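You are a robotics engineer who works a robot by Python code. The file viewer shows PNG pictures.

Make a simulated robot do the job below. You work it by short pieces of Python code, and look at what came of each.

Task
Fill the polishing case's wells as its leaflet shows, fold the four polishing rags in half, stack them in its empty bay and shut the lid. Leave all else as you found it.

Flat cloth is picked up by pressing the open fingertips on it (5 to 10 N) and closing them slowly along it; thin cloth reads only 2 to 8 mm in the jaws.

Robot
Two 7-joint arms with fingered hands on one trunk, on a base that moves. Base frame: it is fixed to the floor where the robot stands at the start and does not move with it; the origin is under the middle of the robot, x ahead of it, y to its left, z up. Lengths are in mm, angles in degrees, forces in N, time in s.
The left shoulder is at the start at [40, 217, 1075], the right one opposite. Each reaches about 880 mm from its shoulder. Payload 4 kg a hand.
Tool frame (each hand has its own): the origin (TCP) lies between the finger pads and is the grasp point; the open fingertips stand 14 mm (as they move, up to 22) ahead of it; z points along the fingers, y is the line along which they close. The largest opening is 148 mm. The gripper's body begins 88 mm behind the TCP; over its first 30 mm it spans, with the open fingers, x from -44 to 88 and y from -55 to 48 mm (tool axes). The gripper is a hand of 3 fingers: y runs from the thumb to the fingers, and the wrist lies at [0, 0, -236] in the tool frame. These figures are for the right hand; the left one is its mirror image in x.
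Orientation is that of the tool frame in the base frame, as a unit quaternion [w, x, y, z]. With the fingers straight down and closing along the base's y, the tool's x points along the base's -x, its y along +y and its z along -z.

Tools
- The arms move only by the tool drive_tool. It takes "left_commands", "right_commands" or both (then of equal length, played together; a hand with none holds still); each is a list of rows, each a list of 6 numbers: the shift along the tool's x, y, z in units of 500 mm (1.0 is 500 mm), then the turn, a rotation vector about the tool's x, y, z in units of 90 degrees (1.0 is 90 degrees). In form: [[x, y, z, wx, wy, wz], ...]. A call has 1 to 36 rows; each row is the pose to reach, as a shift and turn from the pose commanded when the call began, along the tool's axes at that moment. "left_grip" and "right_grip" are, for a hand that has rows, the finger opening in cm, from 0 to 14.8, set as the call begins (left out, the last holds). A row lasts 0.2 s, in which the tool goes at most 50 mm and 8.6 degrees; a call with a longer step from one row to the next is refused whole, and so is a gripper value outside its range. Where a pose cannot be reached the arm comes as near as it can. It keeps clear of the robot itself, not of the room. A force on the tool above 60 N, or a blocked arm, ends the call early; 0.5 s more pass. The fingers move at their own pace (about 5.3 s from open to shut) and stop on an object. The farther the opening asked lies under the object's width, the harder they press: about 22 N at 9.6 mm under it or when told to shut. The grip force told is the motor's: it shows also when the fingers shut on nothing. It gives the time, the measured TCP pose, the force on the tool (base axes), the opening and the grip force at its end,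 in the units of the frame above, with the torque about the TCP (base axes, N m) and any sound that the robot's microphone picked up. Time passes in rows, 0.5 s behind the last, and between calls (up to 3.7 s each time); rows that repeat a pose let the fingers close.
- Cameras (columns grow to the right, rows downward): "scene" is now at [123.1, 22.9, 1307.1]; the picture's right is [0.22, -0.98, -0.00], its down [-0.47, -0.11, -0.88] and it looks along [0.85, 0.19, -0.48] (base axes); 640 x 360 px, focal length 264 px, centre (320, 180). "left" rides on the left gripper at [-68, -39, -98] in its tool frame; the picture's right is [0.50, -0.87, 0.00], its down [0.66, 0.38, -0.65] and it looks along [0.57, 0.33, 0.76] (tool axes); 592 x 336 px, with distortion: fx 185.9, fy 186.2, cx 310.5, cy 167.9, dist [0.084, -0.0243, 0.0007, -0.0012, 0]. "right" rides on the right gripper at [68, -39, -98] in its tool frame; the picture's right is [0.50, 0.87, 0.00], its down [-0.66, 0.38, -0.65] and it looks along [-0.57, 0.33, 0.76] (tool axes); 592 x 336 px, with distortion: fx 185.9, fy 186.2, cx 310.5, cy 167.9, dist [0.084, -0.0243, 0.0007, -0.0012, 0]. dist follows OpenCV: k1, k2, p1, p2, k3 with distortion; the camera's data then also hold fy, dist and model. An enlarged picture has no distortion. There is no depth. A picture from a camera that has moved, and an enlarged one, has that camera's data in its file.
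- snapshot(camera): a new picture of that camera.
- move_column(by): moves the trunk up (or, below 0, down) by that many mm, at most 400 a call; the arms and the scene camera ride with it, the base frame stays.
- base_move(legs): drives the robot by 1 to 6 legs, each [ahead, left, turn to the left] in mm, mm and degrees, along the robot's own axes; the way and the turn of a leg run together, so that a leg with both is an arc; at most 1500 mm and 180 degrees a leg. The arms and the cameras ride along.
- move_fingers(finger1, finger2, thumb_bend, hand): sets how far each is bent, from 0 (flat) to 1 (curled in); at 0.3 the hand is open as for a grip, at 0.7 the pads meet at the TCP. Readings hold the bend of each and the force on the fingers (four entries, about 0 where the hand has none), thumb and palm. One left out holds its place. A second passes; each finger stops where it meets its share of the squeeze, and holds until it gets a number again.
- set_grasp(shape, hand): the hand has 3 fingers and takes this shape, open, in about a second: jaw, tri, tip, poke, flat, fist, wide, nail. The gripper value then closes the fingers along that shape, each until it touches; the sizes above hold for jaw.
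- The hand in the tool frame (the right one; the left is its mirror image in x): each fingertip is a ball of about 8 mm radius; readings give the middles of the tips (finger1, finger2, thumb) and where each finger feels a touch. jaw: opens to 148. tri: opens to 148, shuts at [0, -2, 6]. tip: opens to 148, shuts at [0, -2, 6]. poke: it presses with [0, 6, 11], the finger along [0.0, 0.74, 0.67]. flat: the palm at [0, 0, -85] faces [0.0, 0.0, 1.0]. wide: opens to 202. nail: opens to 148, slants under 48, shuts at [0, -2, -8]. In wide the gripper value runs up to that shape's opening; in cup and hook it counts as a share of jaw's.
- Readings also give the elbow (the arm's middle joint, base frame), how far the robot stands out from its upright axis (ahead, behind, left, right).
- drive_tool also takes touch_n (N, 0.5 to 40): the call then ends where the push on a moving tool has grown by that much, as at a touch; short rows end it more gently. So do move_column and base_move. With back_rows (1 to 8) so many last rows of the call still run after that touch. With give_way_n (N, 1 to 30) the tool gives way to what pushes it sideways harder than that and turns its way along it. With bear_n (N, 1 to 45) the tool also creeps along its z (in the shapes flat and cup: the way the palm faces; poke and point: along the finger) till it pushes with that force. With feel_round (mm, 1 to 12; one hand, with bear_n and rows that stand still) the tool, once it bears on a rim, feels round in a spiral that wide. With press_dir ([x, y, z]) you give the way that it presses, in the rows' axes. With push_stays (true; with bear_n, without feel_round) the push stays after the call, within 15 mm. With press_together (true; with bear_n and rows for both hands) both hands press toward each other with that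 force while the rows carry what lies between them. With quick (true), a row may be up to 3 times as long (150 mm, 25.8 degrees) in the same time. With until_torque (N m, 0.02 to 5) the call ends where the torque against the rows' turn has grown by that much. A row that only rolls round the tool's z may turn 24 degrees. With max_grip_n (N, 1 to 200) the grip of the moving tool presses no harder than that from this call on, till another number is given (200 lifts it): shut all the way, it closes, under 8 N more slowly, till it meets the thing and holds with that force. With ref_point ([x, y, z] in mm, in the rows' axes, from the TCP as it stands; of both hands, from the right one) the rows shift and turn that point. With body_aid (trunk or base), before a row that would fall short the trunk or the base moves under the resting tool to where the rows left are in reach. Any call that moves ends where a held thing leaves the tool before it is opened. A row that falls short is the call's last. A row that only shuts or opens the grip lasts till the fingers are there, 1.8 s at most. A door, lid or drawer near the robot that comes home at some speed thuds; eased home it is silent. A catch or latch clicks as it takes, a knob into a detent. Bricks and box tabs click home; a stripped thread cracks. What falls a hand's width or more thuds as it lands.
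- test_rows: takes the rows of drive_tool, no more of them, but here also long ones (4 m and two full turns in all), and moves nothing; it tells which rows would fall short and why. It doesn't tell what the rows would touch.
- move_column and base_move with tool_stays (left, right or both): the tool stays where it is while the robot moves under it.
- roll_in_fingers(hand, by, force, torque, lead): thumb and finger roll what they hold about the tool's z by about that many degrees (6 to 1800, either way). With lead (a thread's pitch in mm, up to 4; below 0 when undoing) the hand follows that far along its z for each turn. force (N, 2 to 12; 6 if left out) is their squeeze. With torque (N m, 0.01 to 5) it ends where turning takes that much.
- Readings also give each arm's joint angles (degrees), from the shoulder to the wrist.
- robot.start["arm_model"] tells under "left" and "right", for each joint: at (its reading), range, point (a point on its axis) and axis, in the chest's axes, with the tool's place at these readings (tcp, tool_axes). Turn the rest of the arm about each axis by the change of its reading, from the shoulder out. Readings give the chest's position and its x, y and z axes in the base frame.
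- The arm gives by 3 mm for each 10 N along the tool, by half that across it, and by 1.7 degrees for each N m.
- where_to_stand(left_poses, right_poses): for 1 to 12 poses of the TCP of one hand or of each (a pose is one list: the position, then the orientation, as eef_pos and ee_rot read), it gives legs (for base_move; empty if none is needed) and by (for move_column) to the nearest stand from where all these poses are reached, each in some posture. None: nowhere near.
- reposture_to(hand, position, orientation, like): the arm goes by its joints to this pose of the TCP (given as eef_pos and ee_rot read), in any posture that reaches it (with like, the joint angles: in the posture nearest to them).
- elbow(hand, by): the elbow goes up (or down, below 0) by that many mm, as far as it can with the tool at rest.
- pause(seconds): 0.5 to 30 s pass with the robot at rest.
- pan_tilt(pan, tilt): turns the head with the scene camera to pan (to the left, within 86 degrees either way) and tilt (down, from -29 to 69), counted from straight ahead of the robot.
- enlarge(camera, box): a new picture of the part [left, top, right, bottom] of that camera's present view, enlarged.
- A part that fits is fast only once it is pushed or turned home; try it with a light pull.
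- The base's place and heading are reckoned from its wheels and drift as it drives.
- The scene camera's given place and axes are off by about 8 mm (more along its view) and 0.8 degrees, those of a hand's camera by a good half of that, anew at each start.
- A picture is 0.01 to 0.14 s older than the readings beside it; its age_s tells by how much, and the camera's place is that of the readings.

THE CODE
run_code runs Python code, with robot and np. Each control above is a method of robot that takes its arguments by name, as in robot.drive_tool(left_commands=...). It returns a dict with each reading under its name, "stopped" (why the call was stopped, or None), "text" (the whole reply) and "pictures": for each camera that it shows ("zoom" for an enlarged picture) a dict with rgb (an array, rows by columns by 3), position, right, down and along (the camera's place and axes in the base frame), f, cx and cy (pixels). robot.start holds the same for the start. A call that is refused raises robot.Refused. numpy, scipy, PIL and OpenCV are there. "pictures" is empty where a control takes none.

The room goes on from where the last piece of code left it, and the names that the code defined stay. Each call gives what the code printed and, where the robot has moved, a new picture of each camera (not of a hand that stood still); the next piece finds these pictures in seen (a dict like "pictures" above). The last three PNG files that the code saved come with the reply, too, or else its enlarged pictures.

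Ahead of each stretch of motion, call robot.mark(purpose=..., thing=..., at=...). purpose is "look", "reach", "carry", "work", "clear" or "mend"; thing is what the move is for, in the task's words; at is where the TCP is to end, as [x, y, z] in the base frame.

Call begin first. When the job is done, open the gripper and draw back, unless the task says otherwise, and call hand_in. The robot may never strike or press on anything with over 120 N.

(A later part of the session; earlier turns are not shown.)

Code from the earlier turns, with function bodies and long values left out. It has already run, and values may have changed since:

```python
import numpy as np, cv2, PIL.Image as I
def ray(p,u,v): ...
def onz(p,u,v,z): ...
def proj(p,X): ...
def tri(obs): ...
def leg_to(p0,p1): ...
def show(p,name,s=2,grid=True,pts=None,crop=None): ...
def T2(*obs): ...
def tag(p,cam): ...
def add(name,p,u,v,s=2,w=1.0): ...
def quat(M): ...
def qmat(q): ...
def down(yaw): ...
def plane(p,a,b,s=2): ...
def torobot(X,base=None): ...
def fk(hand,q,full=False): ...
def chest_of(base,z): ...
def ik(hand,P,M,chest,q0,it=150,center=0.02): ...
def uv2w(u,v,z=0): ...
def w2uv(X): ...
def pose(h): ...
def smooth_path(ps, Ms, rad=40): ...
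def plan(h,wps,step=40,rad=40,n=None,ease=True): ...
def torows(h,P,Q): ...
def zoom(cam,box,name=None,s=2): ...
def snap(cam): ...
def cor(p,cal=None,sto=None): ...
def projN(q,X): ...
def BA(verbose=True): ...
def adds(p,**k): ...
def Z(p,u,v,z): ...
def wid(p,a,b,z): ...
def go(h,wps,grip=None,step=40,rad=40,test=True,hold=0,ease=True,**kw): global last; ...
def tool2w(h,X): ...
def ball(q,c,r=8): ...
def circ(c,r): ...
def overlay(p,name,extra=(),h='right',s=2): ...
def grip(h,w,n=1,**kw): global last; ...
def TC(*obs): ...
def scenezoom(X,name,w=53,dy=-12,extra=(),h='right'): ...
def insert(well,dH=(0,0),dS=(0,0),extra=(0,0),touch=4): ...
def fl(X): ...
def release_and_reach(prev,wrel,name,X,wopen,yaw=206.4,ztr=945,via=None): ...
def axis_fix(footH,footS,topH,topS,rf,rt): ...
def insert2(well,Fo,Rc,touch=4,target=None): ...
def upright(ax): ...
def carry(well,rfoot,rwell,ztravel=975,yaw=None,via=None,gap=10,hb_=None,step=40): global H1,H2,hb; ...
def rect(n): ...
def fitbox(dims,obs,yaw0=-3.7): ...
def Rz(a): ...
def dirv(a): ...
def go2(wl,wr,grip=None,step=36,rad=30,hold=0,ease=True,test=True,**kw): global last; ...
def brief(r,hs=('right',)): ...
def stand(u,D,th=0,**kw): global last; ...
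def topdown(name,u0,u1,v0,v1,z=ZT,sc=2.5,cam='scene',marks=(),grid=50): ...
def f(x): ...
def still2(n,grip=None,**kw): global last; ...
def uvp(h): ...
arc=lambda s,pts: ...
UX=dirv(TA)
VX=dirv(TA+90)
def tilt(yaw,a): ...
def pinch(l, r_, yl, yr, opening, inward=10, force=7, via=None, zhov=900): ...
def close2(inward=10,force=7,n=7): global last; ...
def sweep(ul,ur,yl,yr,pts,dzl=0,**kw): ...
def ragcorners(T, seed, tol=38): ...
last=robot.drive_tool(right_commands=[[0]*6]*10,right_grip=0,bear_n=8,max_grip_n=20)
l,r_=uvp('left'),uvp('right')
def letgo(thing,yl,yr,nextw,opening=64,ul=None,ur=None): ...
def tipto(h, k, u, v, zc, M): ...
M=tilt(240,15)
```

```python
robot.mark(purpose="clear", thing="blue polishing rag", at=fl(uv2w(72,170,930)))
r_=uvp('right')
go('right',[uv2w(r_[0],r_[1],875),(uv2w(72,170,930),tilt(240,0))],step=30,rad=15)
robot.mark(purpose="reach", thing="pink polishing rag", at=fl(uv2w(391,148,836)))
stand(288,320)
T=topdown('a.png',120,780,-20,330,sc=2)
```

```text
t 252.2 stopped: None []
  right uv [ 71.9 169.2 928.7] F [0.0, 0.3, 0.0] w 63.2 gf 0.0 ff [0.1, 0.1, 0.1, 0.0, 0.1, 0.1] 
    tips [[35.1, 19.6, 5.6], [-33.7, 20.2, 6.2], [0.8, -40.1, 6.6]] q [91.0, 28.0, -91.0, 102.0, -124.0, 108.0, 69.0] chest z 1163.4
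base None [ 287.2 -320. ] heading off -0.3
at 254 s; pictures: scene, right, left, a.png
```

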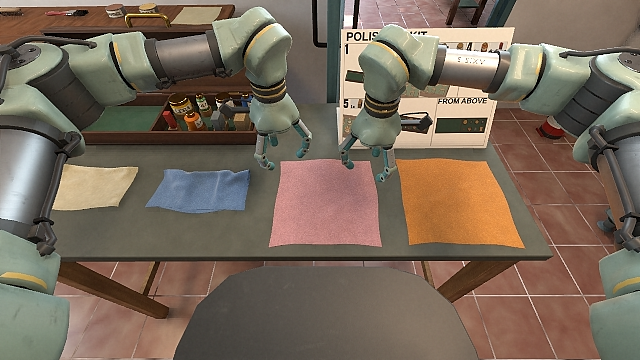

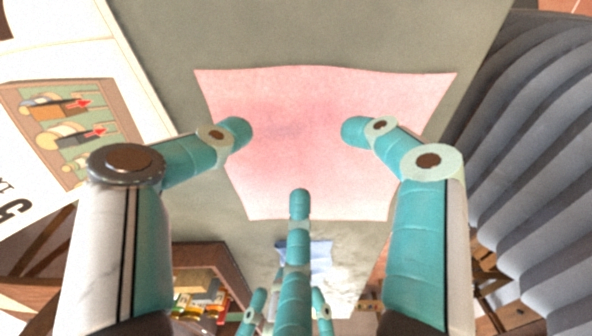

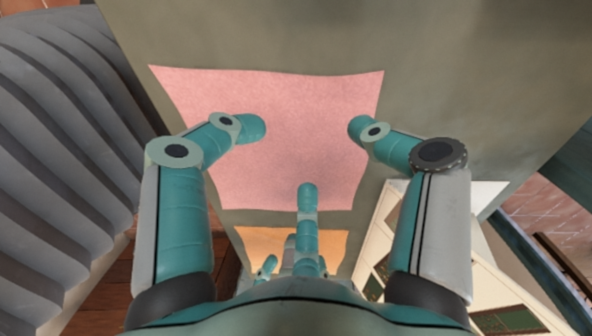

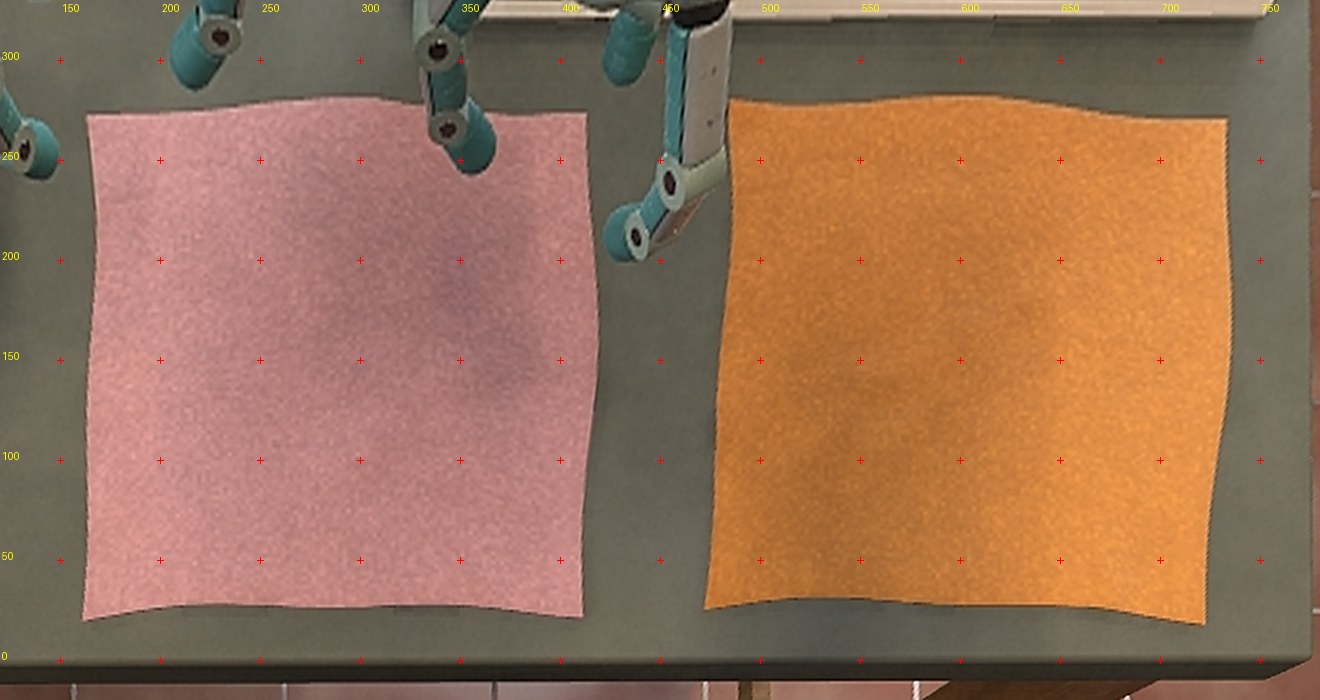

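```python
def pinch(l,r_,yl,yr,force=8,zhov=885,opening=None):
    go2([(uv2w(*l,zhov),tilt(yl,0)),uv2w(*l,840)],[(uv2w(*r_,zhov),tilt(yr,0)),uv2w(*r_,840)],grip=opening,step=28,rad=25)
    still2(5,bear_n=force)
pinch((194,148),(388,148),300,240)
robot.mark(purpose="work", thing="pink polishing rag", at=fl(uv2w(388,232,850)))
still2(10,grip=0,bear_n=8,max_grip_n=20)
zoom('right',[190,50,420,230],'b.png'); zoom('left',[190,50,420,230],'c.png');
T=topdown('a.png',100,480,-20,330,sc=2.5)
```

```text
t 256.3 stopped: None []
  left uv [196.1 147.8 840.2] F [-0.1, 0.2, 0.5] w 63.4 gf 0.2 ff [0.0, 0.0, 0.0, 0.1, 0.0, 0.1] 
    tips [[-35.4, 20.0, 5.9], [34.7, 20.1, 5.6], [-0.1, -40.1, 6.2]] q [82.0, 27.0, -94.0, 104.0, -131.0, 101.0, 77.0] chest z 1163.4
  right uv [390.3 148.1 839.9] F [0.0, 0.1, 0.6] w 63.2 gf 0.1 ff [0.0, 0.0, 0.0, 0.0, 0.0, 0.0] 
    tips [[35.1, 19.6, 5.6], [-33.7, 20.2, 6.2], [0.8, -40.1, 6.6]] q [81.0, 29.0, -94.0, 105.0, -131.0, 101.0, 76.0] chest z 1163.4
t 257.7 stopped: None []
  left uv [196.5 147.8 835.5] F [-1.5, -0.8, 9.1] w 64.2 gf 0.1 ff [0.1, 0.0, 0.1, 0.1, 0.1, 0.0] 
    tips [[-35.4, 20.0, 5.9], [35.0, 19.4, 6.1], [-0.1, -40.1, 6.2]] q [81.0, 27.0, -95.0, 104.0, -131.0, 100.0, 77.0] chest z 1163.5
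  right uv [390.1 148.1 836.1] F [1.2, -0.4, 8.5] w 63.8 gf 0.1 ff [0.1, 0.0, 0.1, 0.0, 0.0, 0.0] 
    tips [[35.1, 19.6, 5.6], [-33.7, 20.2, 6.2], [0.8, -40.1, 6.6]] q [81.0, 28.0, -94.0, 104.0, -131.0, 101.0, 76.0] chest z 1163.5
t 261.2 stopped: stopped in row 9 (left hand): the held thing left the tool; the commanded pose is now the measured one []
  left uv [198.3 148.4 834.9] F [0.0, 0.0, -0.3] w 24.8 gf 20.0 ff [0.0, 0.0, 0.1, 0.1, 0.1, 0.1] 
    tips [[-6.9, -6.8, 2.8], [2.8, -8.9, 2.5], [-0.6, -29.2, 2.3]] q [81.0, 27.0, -95.0, 104.0, -131.0, 101.0, 77.0] chest z 1163.3
  right uv [389.7 148.7 833.8] F [0.5, 0.4, 2.8] w 10.9 gf 19.5 ff [0.0, 0.0, 0.1, 0.2, 0.1, 0.0] 
    tips [[11.3, 2.8, 2.7], [-0.6, 0.9, 1.9], [-0.1, -9.5, 2.3]] q [81.0, 28.0, -94.0, 105.0, -132.0, 101.0, 76.0] chest z 1163.3
at 263 s; pictures: scene, right, left, b.png, c.png, a.png
```

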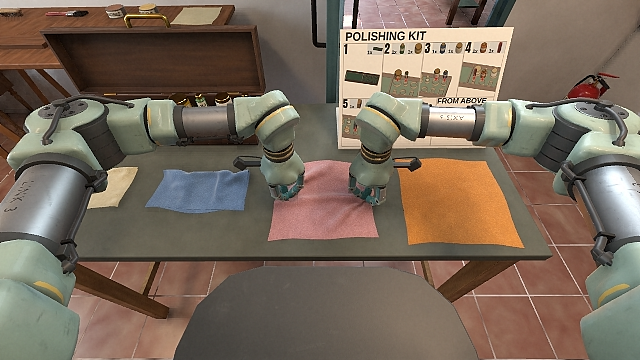

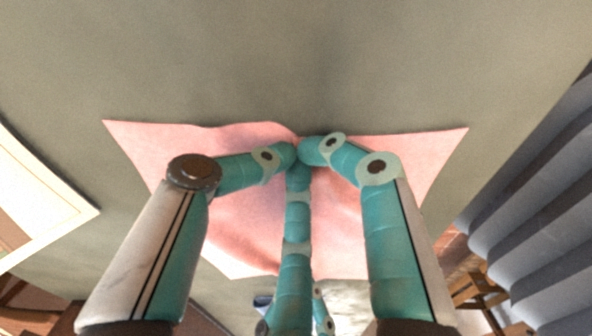

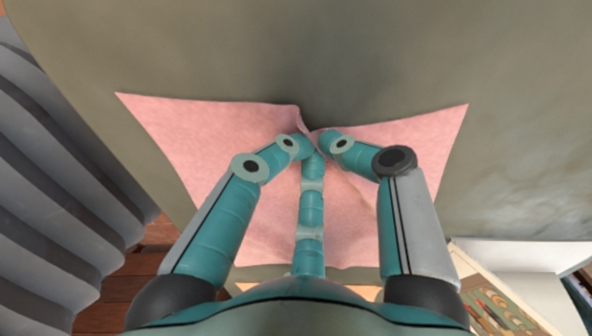

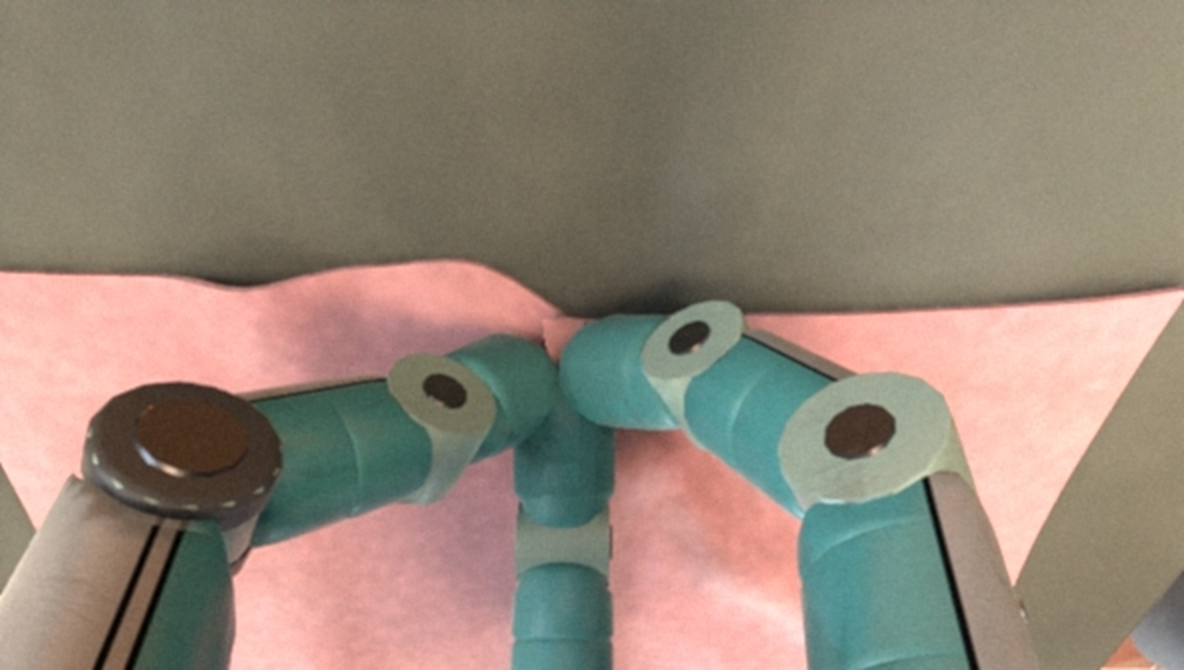

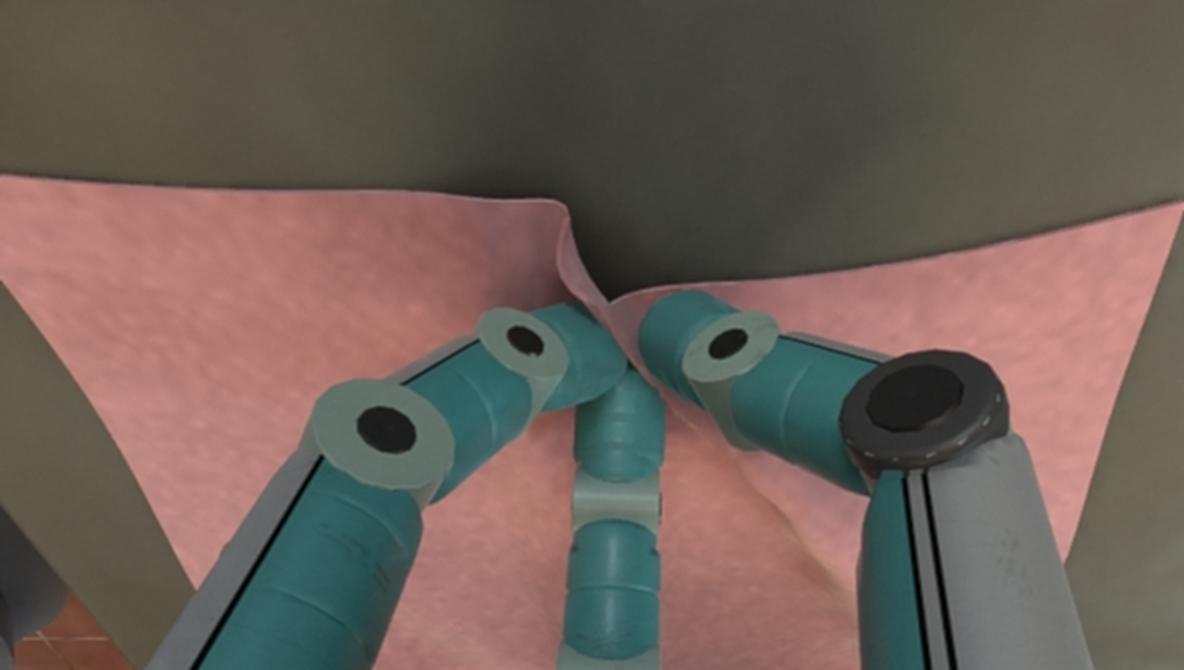

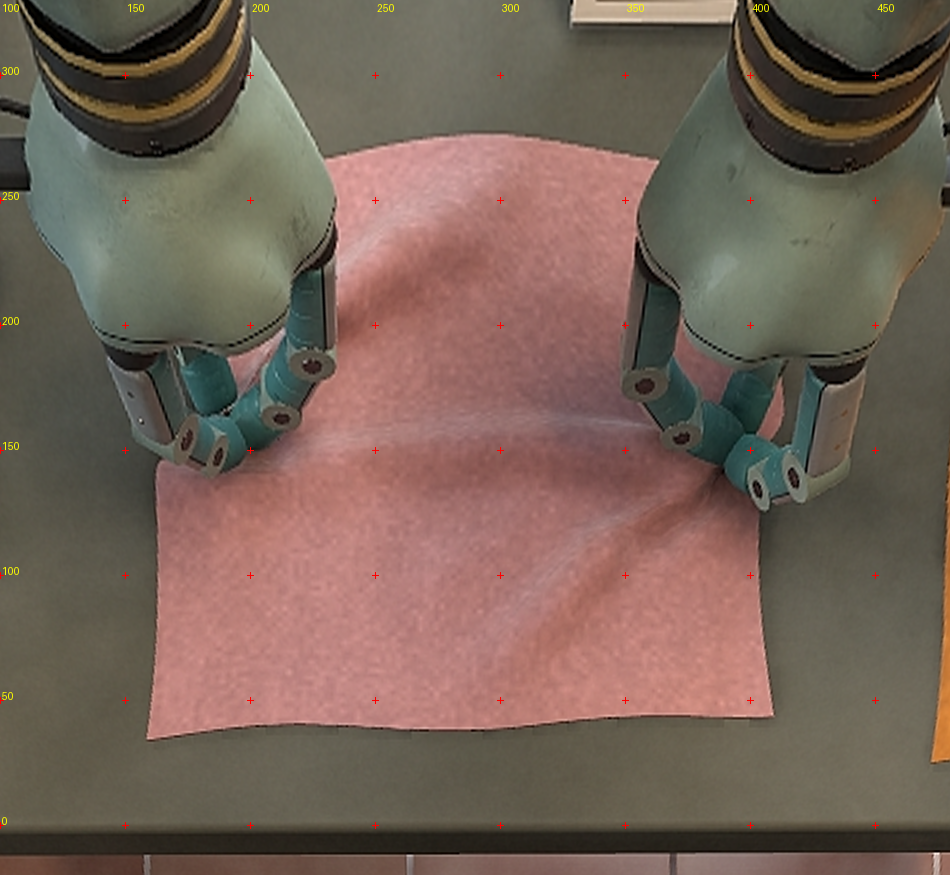

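```python
still2(6,grip=0,bear_n=6,max_grip_n=20)
zoom('right',[240,100,370,200],'b.png'); zoom('left',[250,100,380,200],'c.png');
```

```text
t 264.1 stopped: None []
  left uv [198.6 148.9 837. ] F [-1.1, 1.0, 5.6] w 1.3 gf 20.0 ff [0.0, 0.0, 0.0, 0.1, 0.0, 0.0] 
    tips [[-5.1, -0.9, 7.8], [4.4, -1.7, 7.6], [-0.1, -16.2, 6.0]] q [81.0, 27.0, -95.0, 104.0, -131.0, 101.0, 77.0] chest z 1163.5
  right uv [389.7 148.4 833.7] F [1.5, 0.6, 5.7] w 10.9 gf 20.0 ff [0.0, 0.1, 0.1, 0.0, 0.0, 0.1] 
    tips [[11.3, 2.8, 2.7], [-0.6, 0.9, 1.9], [-0.1, -9.5, 2.3]] q [81.0, 28.0, -94.0, 104.0, -132.0, 101.0, 76.0] chest z 1163.5
at 264 s; pictures: scene, b.png, c.png
```

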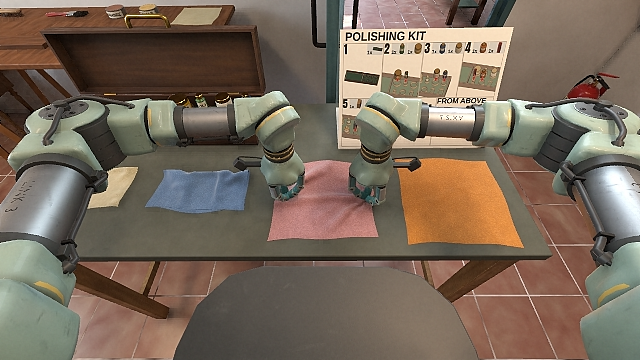

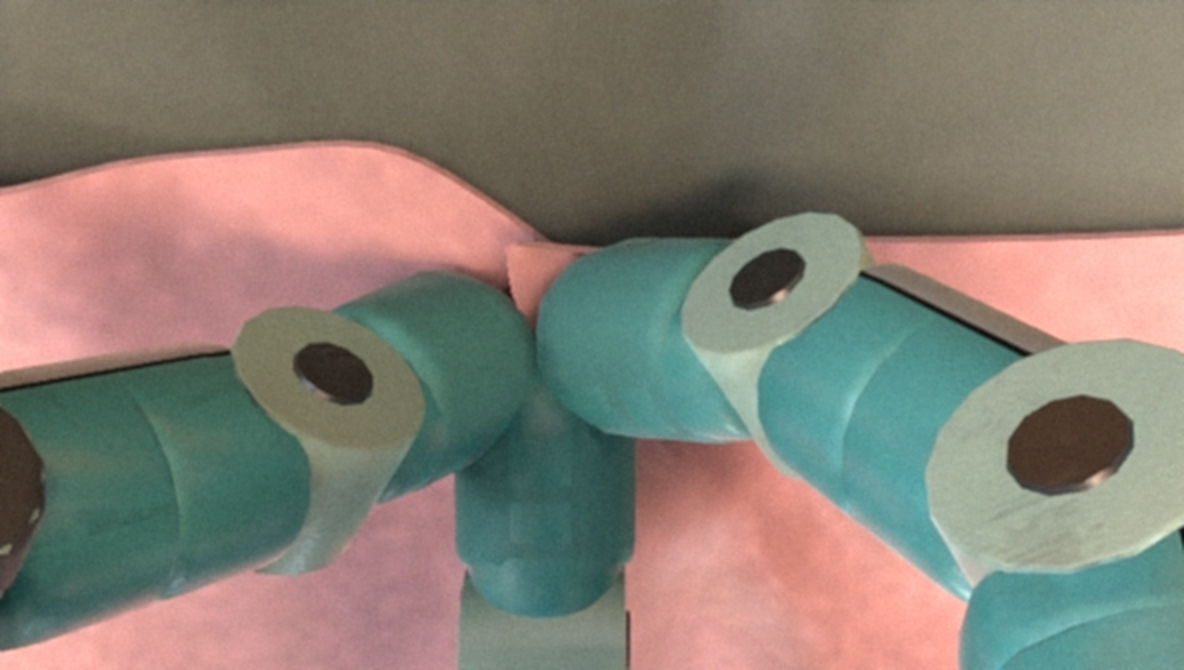

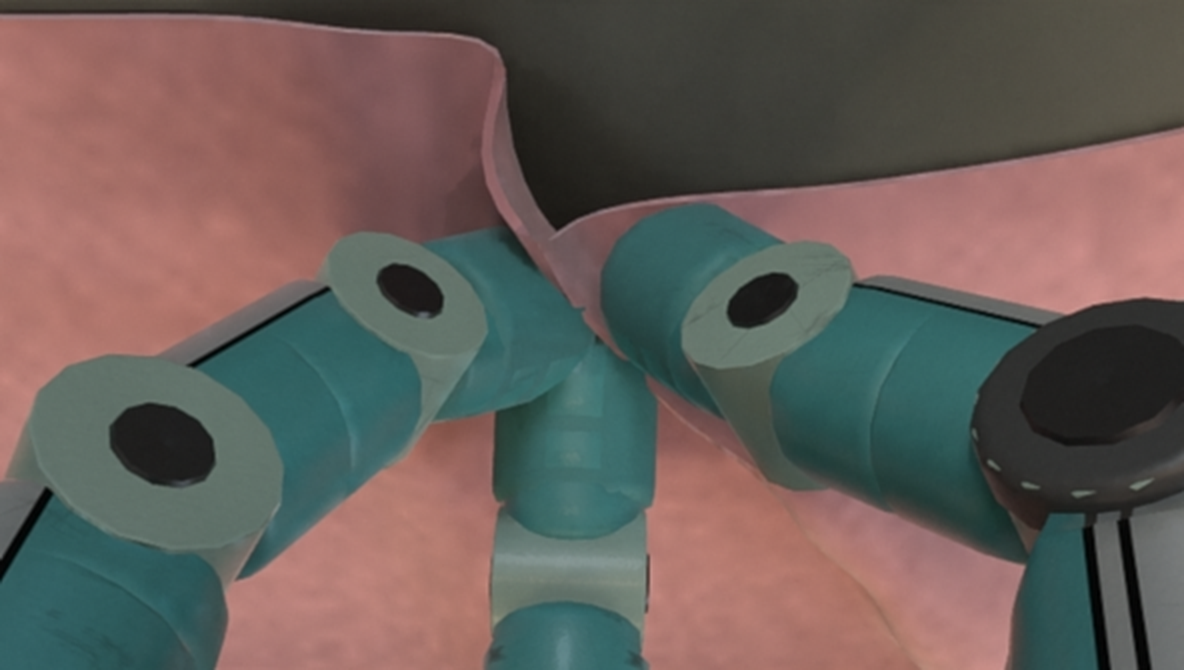

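```python
l,r_=uvp('left'),uvp('right')
def hang(ul,ur,yl=300,yr=240):
    l,r_=uvp('left'),uvp('right')
    go2([uv2w(l[0]+1,l[1]-3,900),(uv2w(ul,120,980),tilt(yl,0)),(uv2w(ul,58,980),tilt(yl,-8))],[uv2w(r_[0]-1,r_[1]-3,900),(uv2w(ur,120,980),tilt(yr,0)),(uv2w(ur,58,980),tilt(yr,-8))],step=26,rad=30)
    zoom('scene',[240,130,420,280],'a.png'); zoom('right',[170,20,440,250],'b.png'); zoom('left',[170,20,440,250],'c.png')
hang(l[0]+2,r_[0]-2)
```

```text
t 266.7 stopped: None []
  left uv [200.   58.  976.9] F [0.2, 0.0, 0.2] w 1.1 gf 19.6 ff [0.0, 0.0, 0.0, 0.0, 0.0, 0.0] 
    tips [[-3.8, 0.1, 7.5], [4.7, -0.8, 7.4], [-0.1, -16.2, 6.0]] q [94.0, 29.0, -85.0, 118.0, -114.0, 116.0, 82.0] chest z 1163.4
  right uv [388.   58.4 977.4] F [-0.1, 1.2, 0.5] w 10.6 gf 20.2 ff [0.1, 0.0, 0.1, 0.0, 0.0, 0.0] 
    tips [[11.3, 2.8, 2.7], [-0.6, 0.9, 1.9], [-0.1, -9.5, 2.3]] q [94.0, 30.0, -85.0, 119.0, -115.0, 116.0, 81.0] chest z 1163.4
at 269 s; pictures: scene, right, left, a.png, b.png, c.png
```

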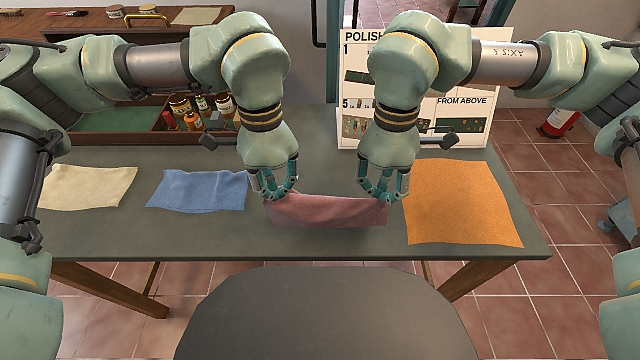

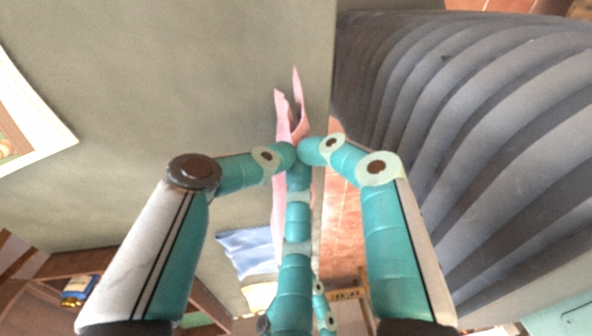

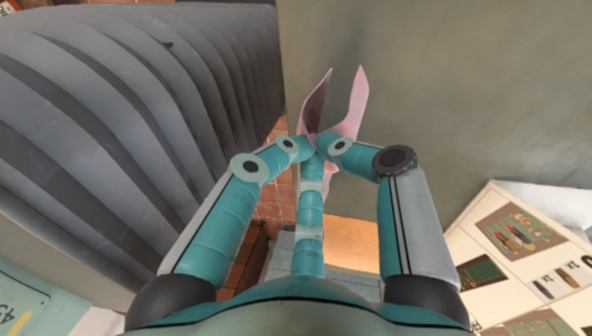

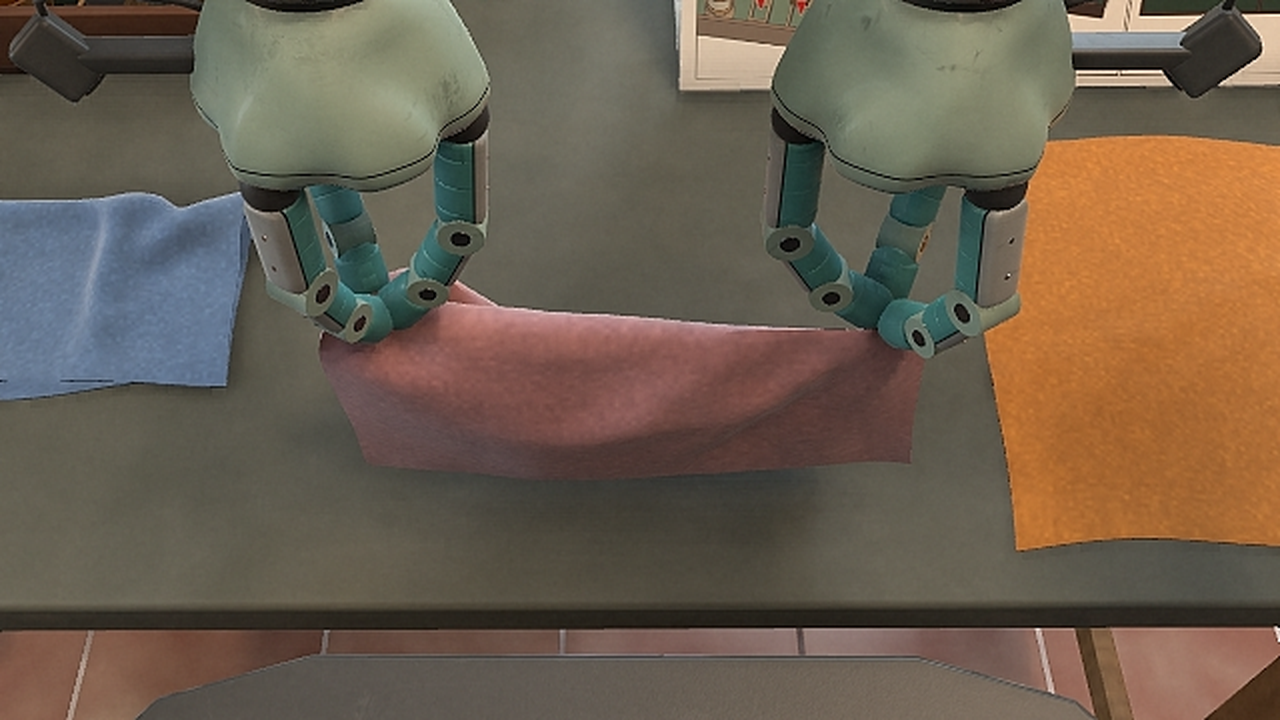

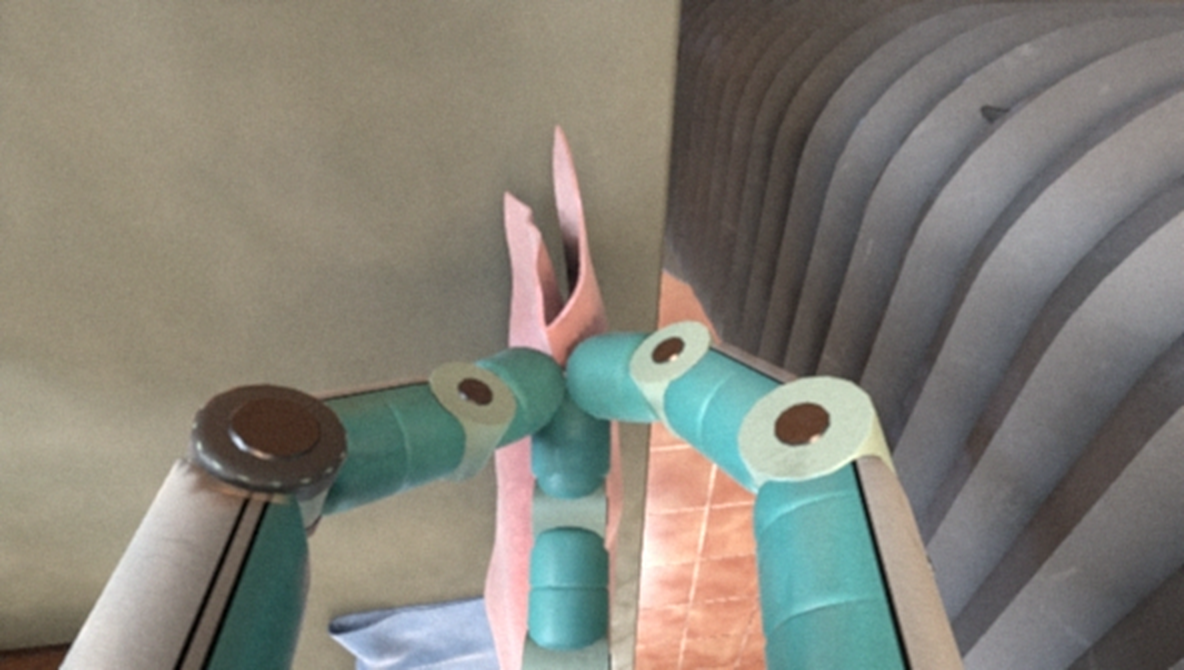

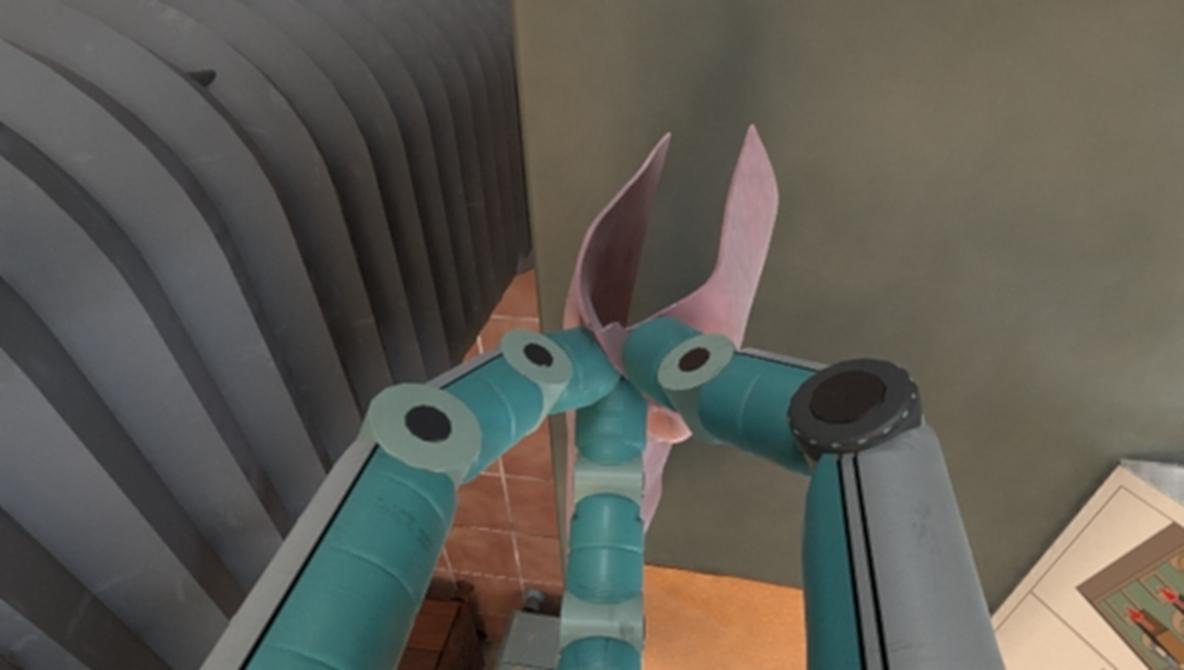

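```python
sweep(200,388,300,240,[(60,940,-15),(115,914,-17),(180,888,-17),(232,850,-15)],dzl=-10,step=22,rad=25)
T=topdown('a.png',100,480,-20,330,sc=2.5)
zoom('right',[170,20,440,250],'b.png'); zoom('left',[170,20,440,250],'c.png');
```

```text
t 271.8 stopped: None []
  left uv [200.7 232.3 849.7] F [-0.1, -0.2, 1.0] w 1.1 gf 19.6 ff [0.0, 0.0, 0.0, 0.0, 0.1, 0.1] 
    tips [[-3.8, 0.1, 7.5], [4.7, -0.8, 7.4], [-0.1, -16.2, 6.0]] q [86.0, 13.0, -98.0, 62.0, -113.0, 108.0, 42.0] chest z 1163.4
  right uv [387.7 231.9 849.6] F [0.1, 0.5, 0.8] w 10.6 gf 19.7 ff [0.1, 0.0, 0.0, 0.0, 0.0, 0.0] 
    tips [[11.3, 2.8, 2.7], [-0.6, 0.9, 1.9], [-0.1, -9.5, 2.3]] q [85.0, 15.0, -98.0, 62.0, -114.0, 109.0, 42.0] chest z 1163.4
at 272 s; pictures: scene, right, left, a.png, b.png, c.png
```

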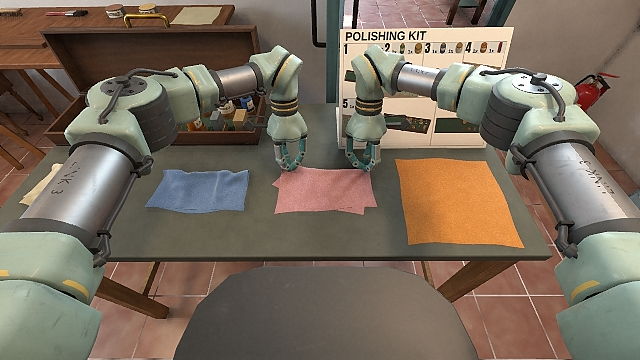

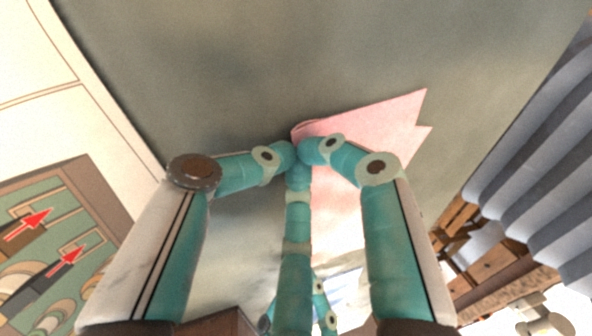

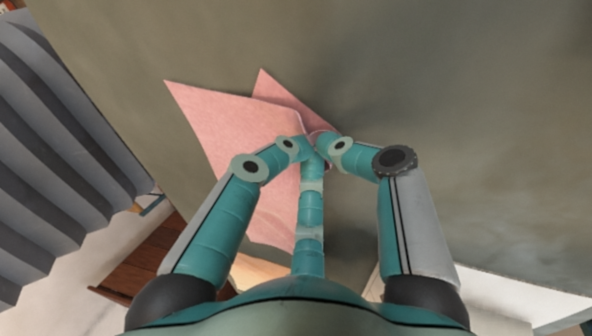

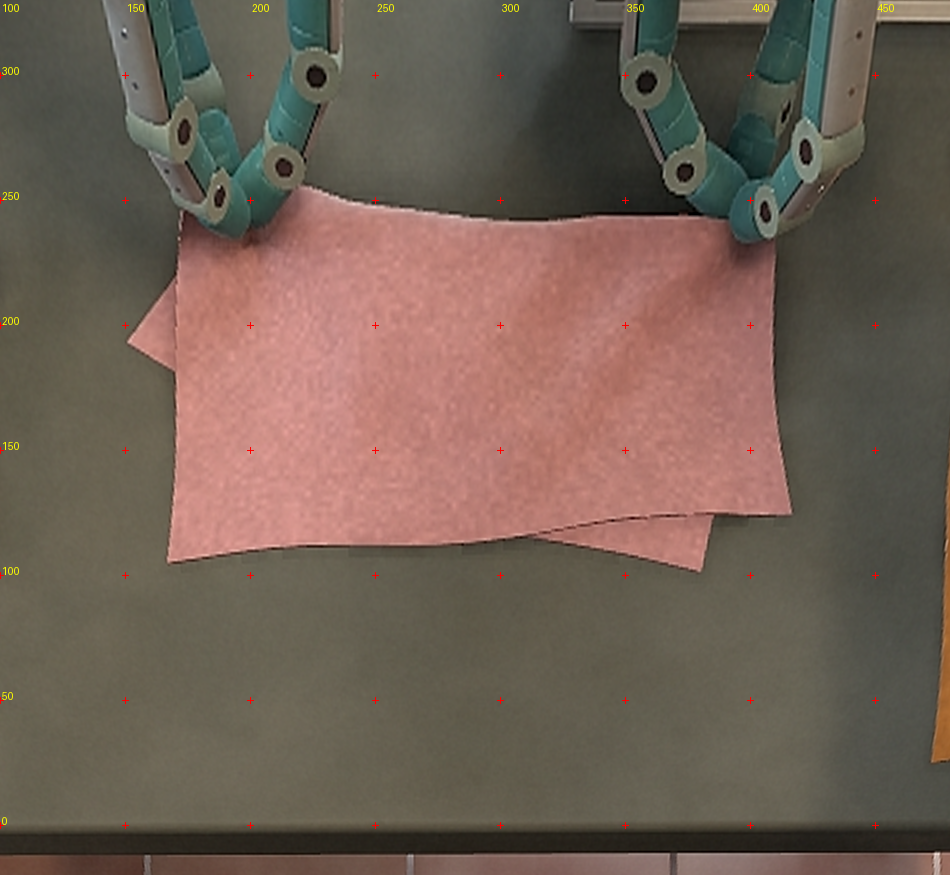

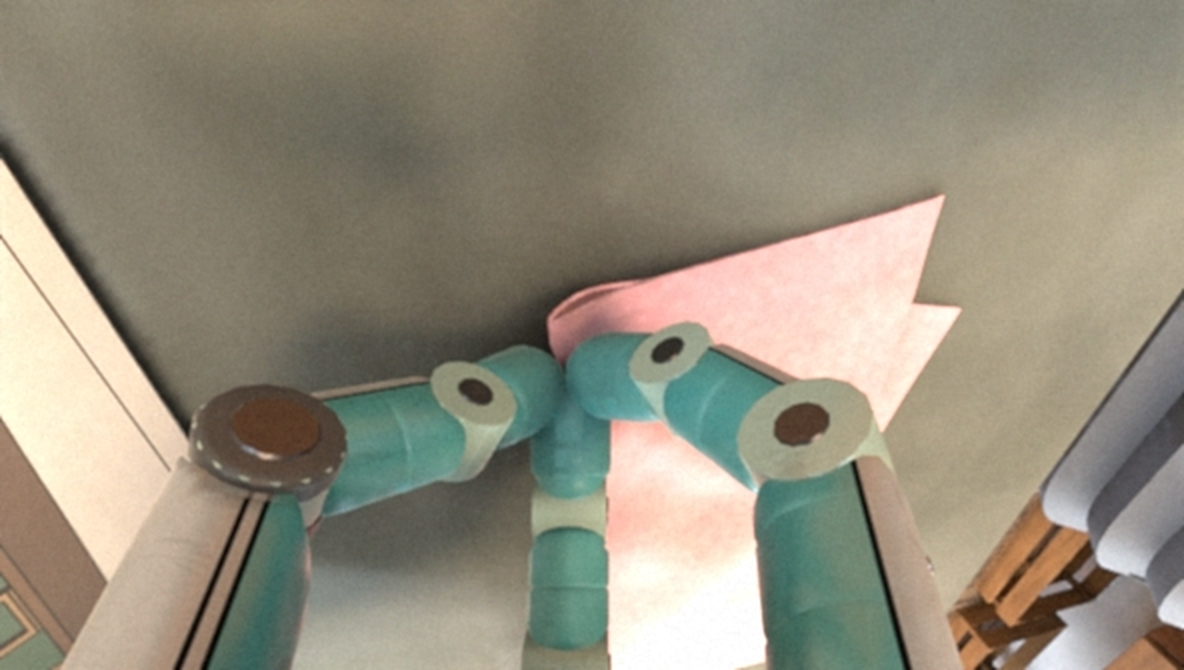

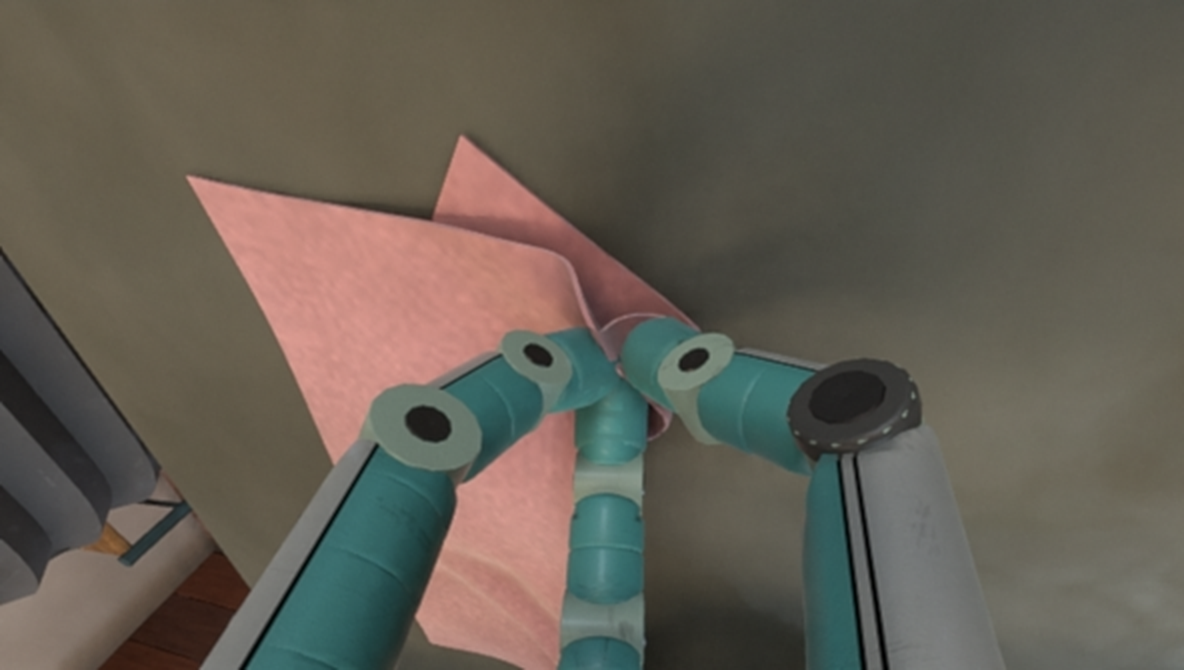

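```python
print(uvp('left'), uvp('right'))
print(last.keys())
```

```text
[200.7 232.3 849.7] [387.7 231.9 849.6]
dict_keys(['stopped', 'text', 't', 'left_eef_pos', 'left_ee_rot', 'left_contact_force', 'left_wrist_torque', 'left_gripper_width', 'left_grasp_force', 'left_shape', 'left_bend', 'left_finger forces', 'left_fingertips', 'left_joint angles', 'left_elbow', 'right_eef_pos', 'right_ee_rot', 'right_contact_force', 'right_wrist_torque', 'right_gripper_width', 'right_grasp_force', 'right_shape', 'right_bend', 'right_finger forces', 'right_fingertips', 'right_joint angles', 'right_elbow', "left joints allow a turn about the tool's z of", "right joints allow a turn about the tool's z of", 'trunk travel left (down, up)', 'robot x, y, heading', 'stands out', 'chest position', 'chest axes', 'head pan, tilt', 'pictures'])
at 272 s; pictures: none, as the robot has not moved
```

```python
td=topdown('a.png',80,480,40,340,sc=3)
zoom('left',[130,20,500,300],'b.png'); zoom('right',[130,20,500,300],'c.png')
print(last['left_gripper_width'],last['right_gripper_width'],last['left_contact_force'],last['right_contact_force'])
```

```text
1.1 10.6 [-0.1, -0.2, 1.0] [0.1, 0.5, 0.8]
at 272 s; pictures: a.png, b.png, c.png
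```

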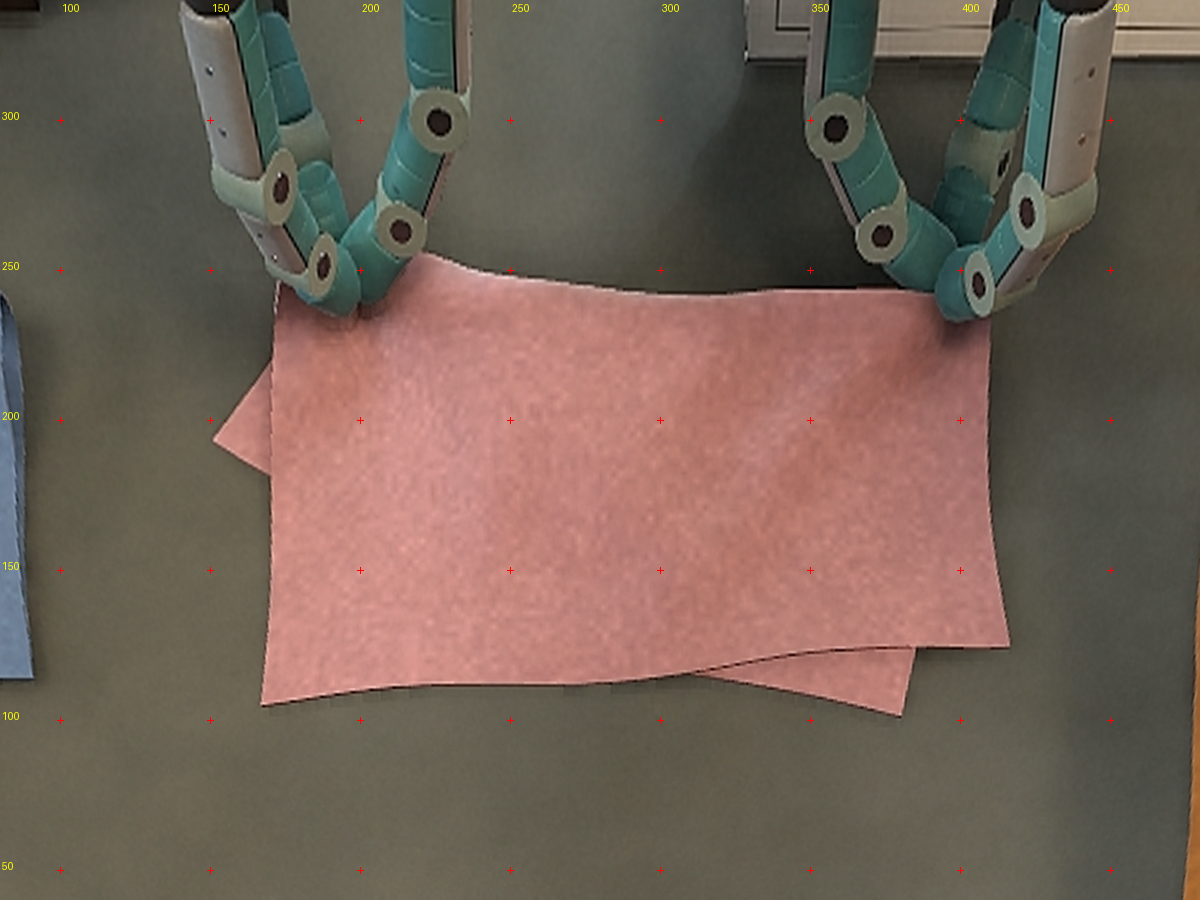

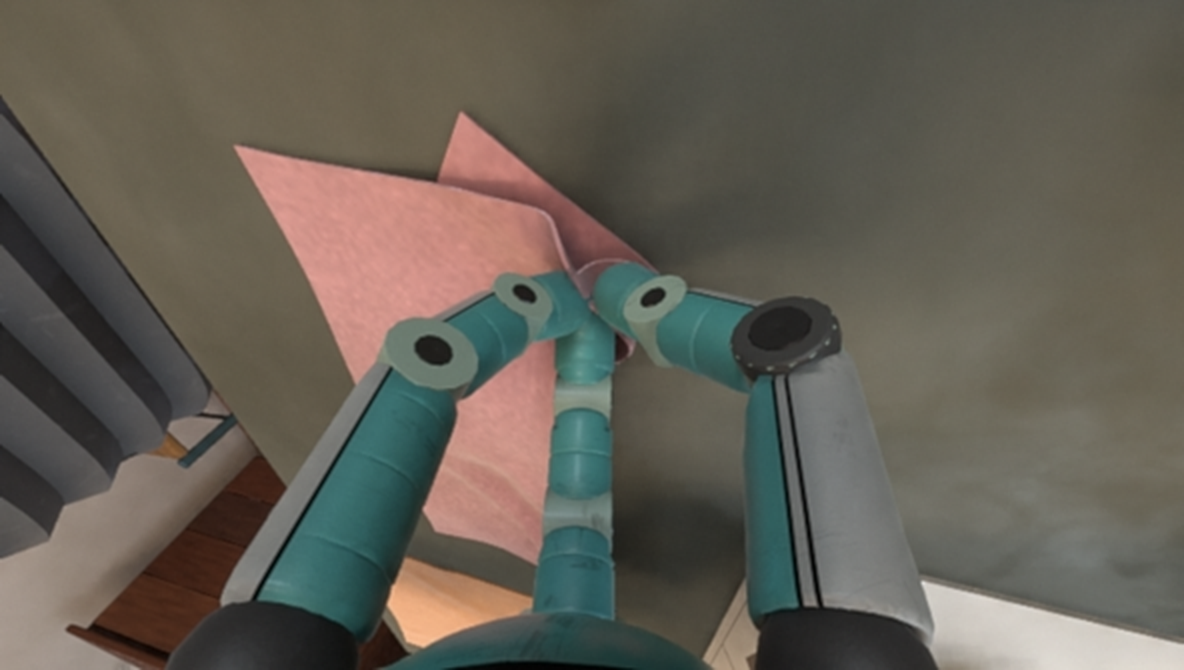

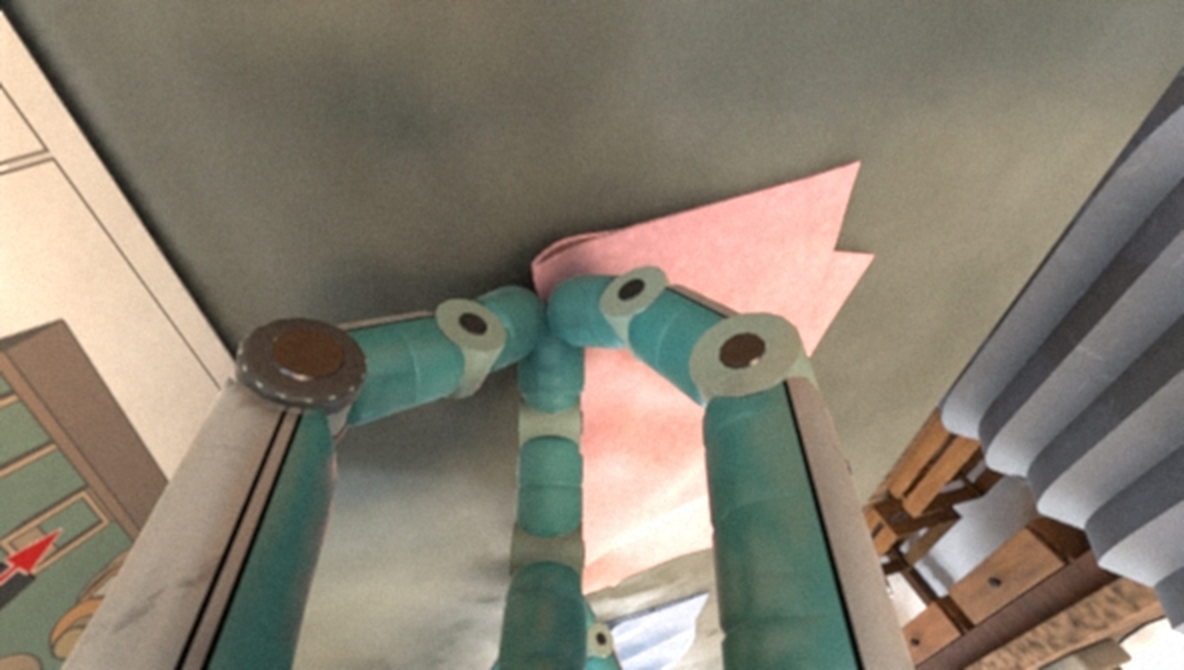

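```python
robot.mark(purpose="mend", thing="pink polishing rag", at=fl(uv2w(392,215,905)))
still2(1,grip=44)
go2([(uv2w(200,234,885),tilt(300,-12)),(uv2w(198,205,915),tilt(300,-10))],[(uv2w(388,234,885),tilt(240,-8)),(uv2w(392,215,915),tilt(240,8))],grip=64,step=28,rad=20,hold=1)
td=topdown('a.png',80,480,40,340,sc=3)
zoom('left',[130,20,500,300],'b.png'); zoom('right',[130,20,500,300],'c.png')
for h,y in (('left',300),('right',240)):
    for a in (-15,15):
        M=tilt(y,a); print(h,a,[np.round([ (M@np.array(t,float))@UX,(M@np.array(t,float))@VX,(M@np.array(t,float))[2]],0).tolist() for t in last[h+'_fingertips']])
```

```text
t 272.8 stopped: None []
  left uv [200.  232.1 850.2] F [-0.2, 0.0, 1.2] w 42.9 gf 0.0 ff [0.1, 0.0, 0.1, 0.0, 0.0, 0.0] 
    tips [[-25.9, 15.1, 5.5], [26.7, 15.0, 6.7], [0.5, -29.5, 5.6]] q [86.0, 14.0, -98.0, 62.0, -113.0, 108.0, 43.0] chest z 1163.4
  right uv [387.6 232.1 849.6] F [0.1, 0.6, 0.7] w 43.8 gf 0.0 ff [0.0, 0.0, 0.0, 0.0, 0.0, 0.1] 
    tips [[26.2, 15.0, 6.0], [-24.8, 15.4, 6.0], [-0.4, -30.8, 6.2]] q [85.0, 15.0, -98.0, 62.0, -114.0, 109.0, 42.0] chest z 1163.4
t 274.4 stopped: None []
  left uv [198.2 205.1 914.8] F [-0.1, 0.0, 0.3] w 62.2 gf 0.1 ff [0.1, 0.1, 0.0, 0.1, 0.0, 0.1] 
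    tips [[-34.7, 20.7, 6.1], [33.7, 20.1, 6.2], [0.4, -40.4, 6.7]] q [92.0, 20.0, -96.0, 81.0, -115.0, 110.0, 55.0] chest z 1163.4
  right uv [391.7 214.2 915.2] F [-0.2, 0.2, -1.2] w 64.0 gf 0.1 ff [0.0, 0.1, 0.0, 0.0, 0.0, 0.0] 
    tips [[33.3, 19.9, 6.2], [-34.0, 20.0, 5.6], [0.1, -39.7, 5.9]] q [91.0, 27.0, -94.0, 99.0, -129.0, 101.0, 71.0] chest z 1163.4
left -15 [[-20.0, -36.0, 3.0], [39.0, -2.0, -6.0], [-20.0, 32.0, -16.0]]
left 15 [[-20.0, -32.0, -15.0], [39.0, 1.0, -6.0], [-20.0, 36.0, 3.0]]
right -15 [[19.0, -34.0, 3.0], [-39.0, -2.0, -5.0], [20.0, 32.0, -15.0]]
right 15 [[19.0, -31.0, -15.0], [-39.0, 1.0, -5.0], [20.0, 35.0, 3.0]]
at 274 s; pictures: scene, right, left, a.png, b.png, c.png
```

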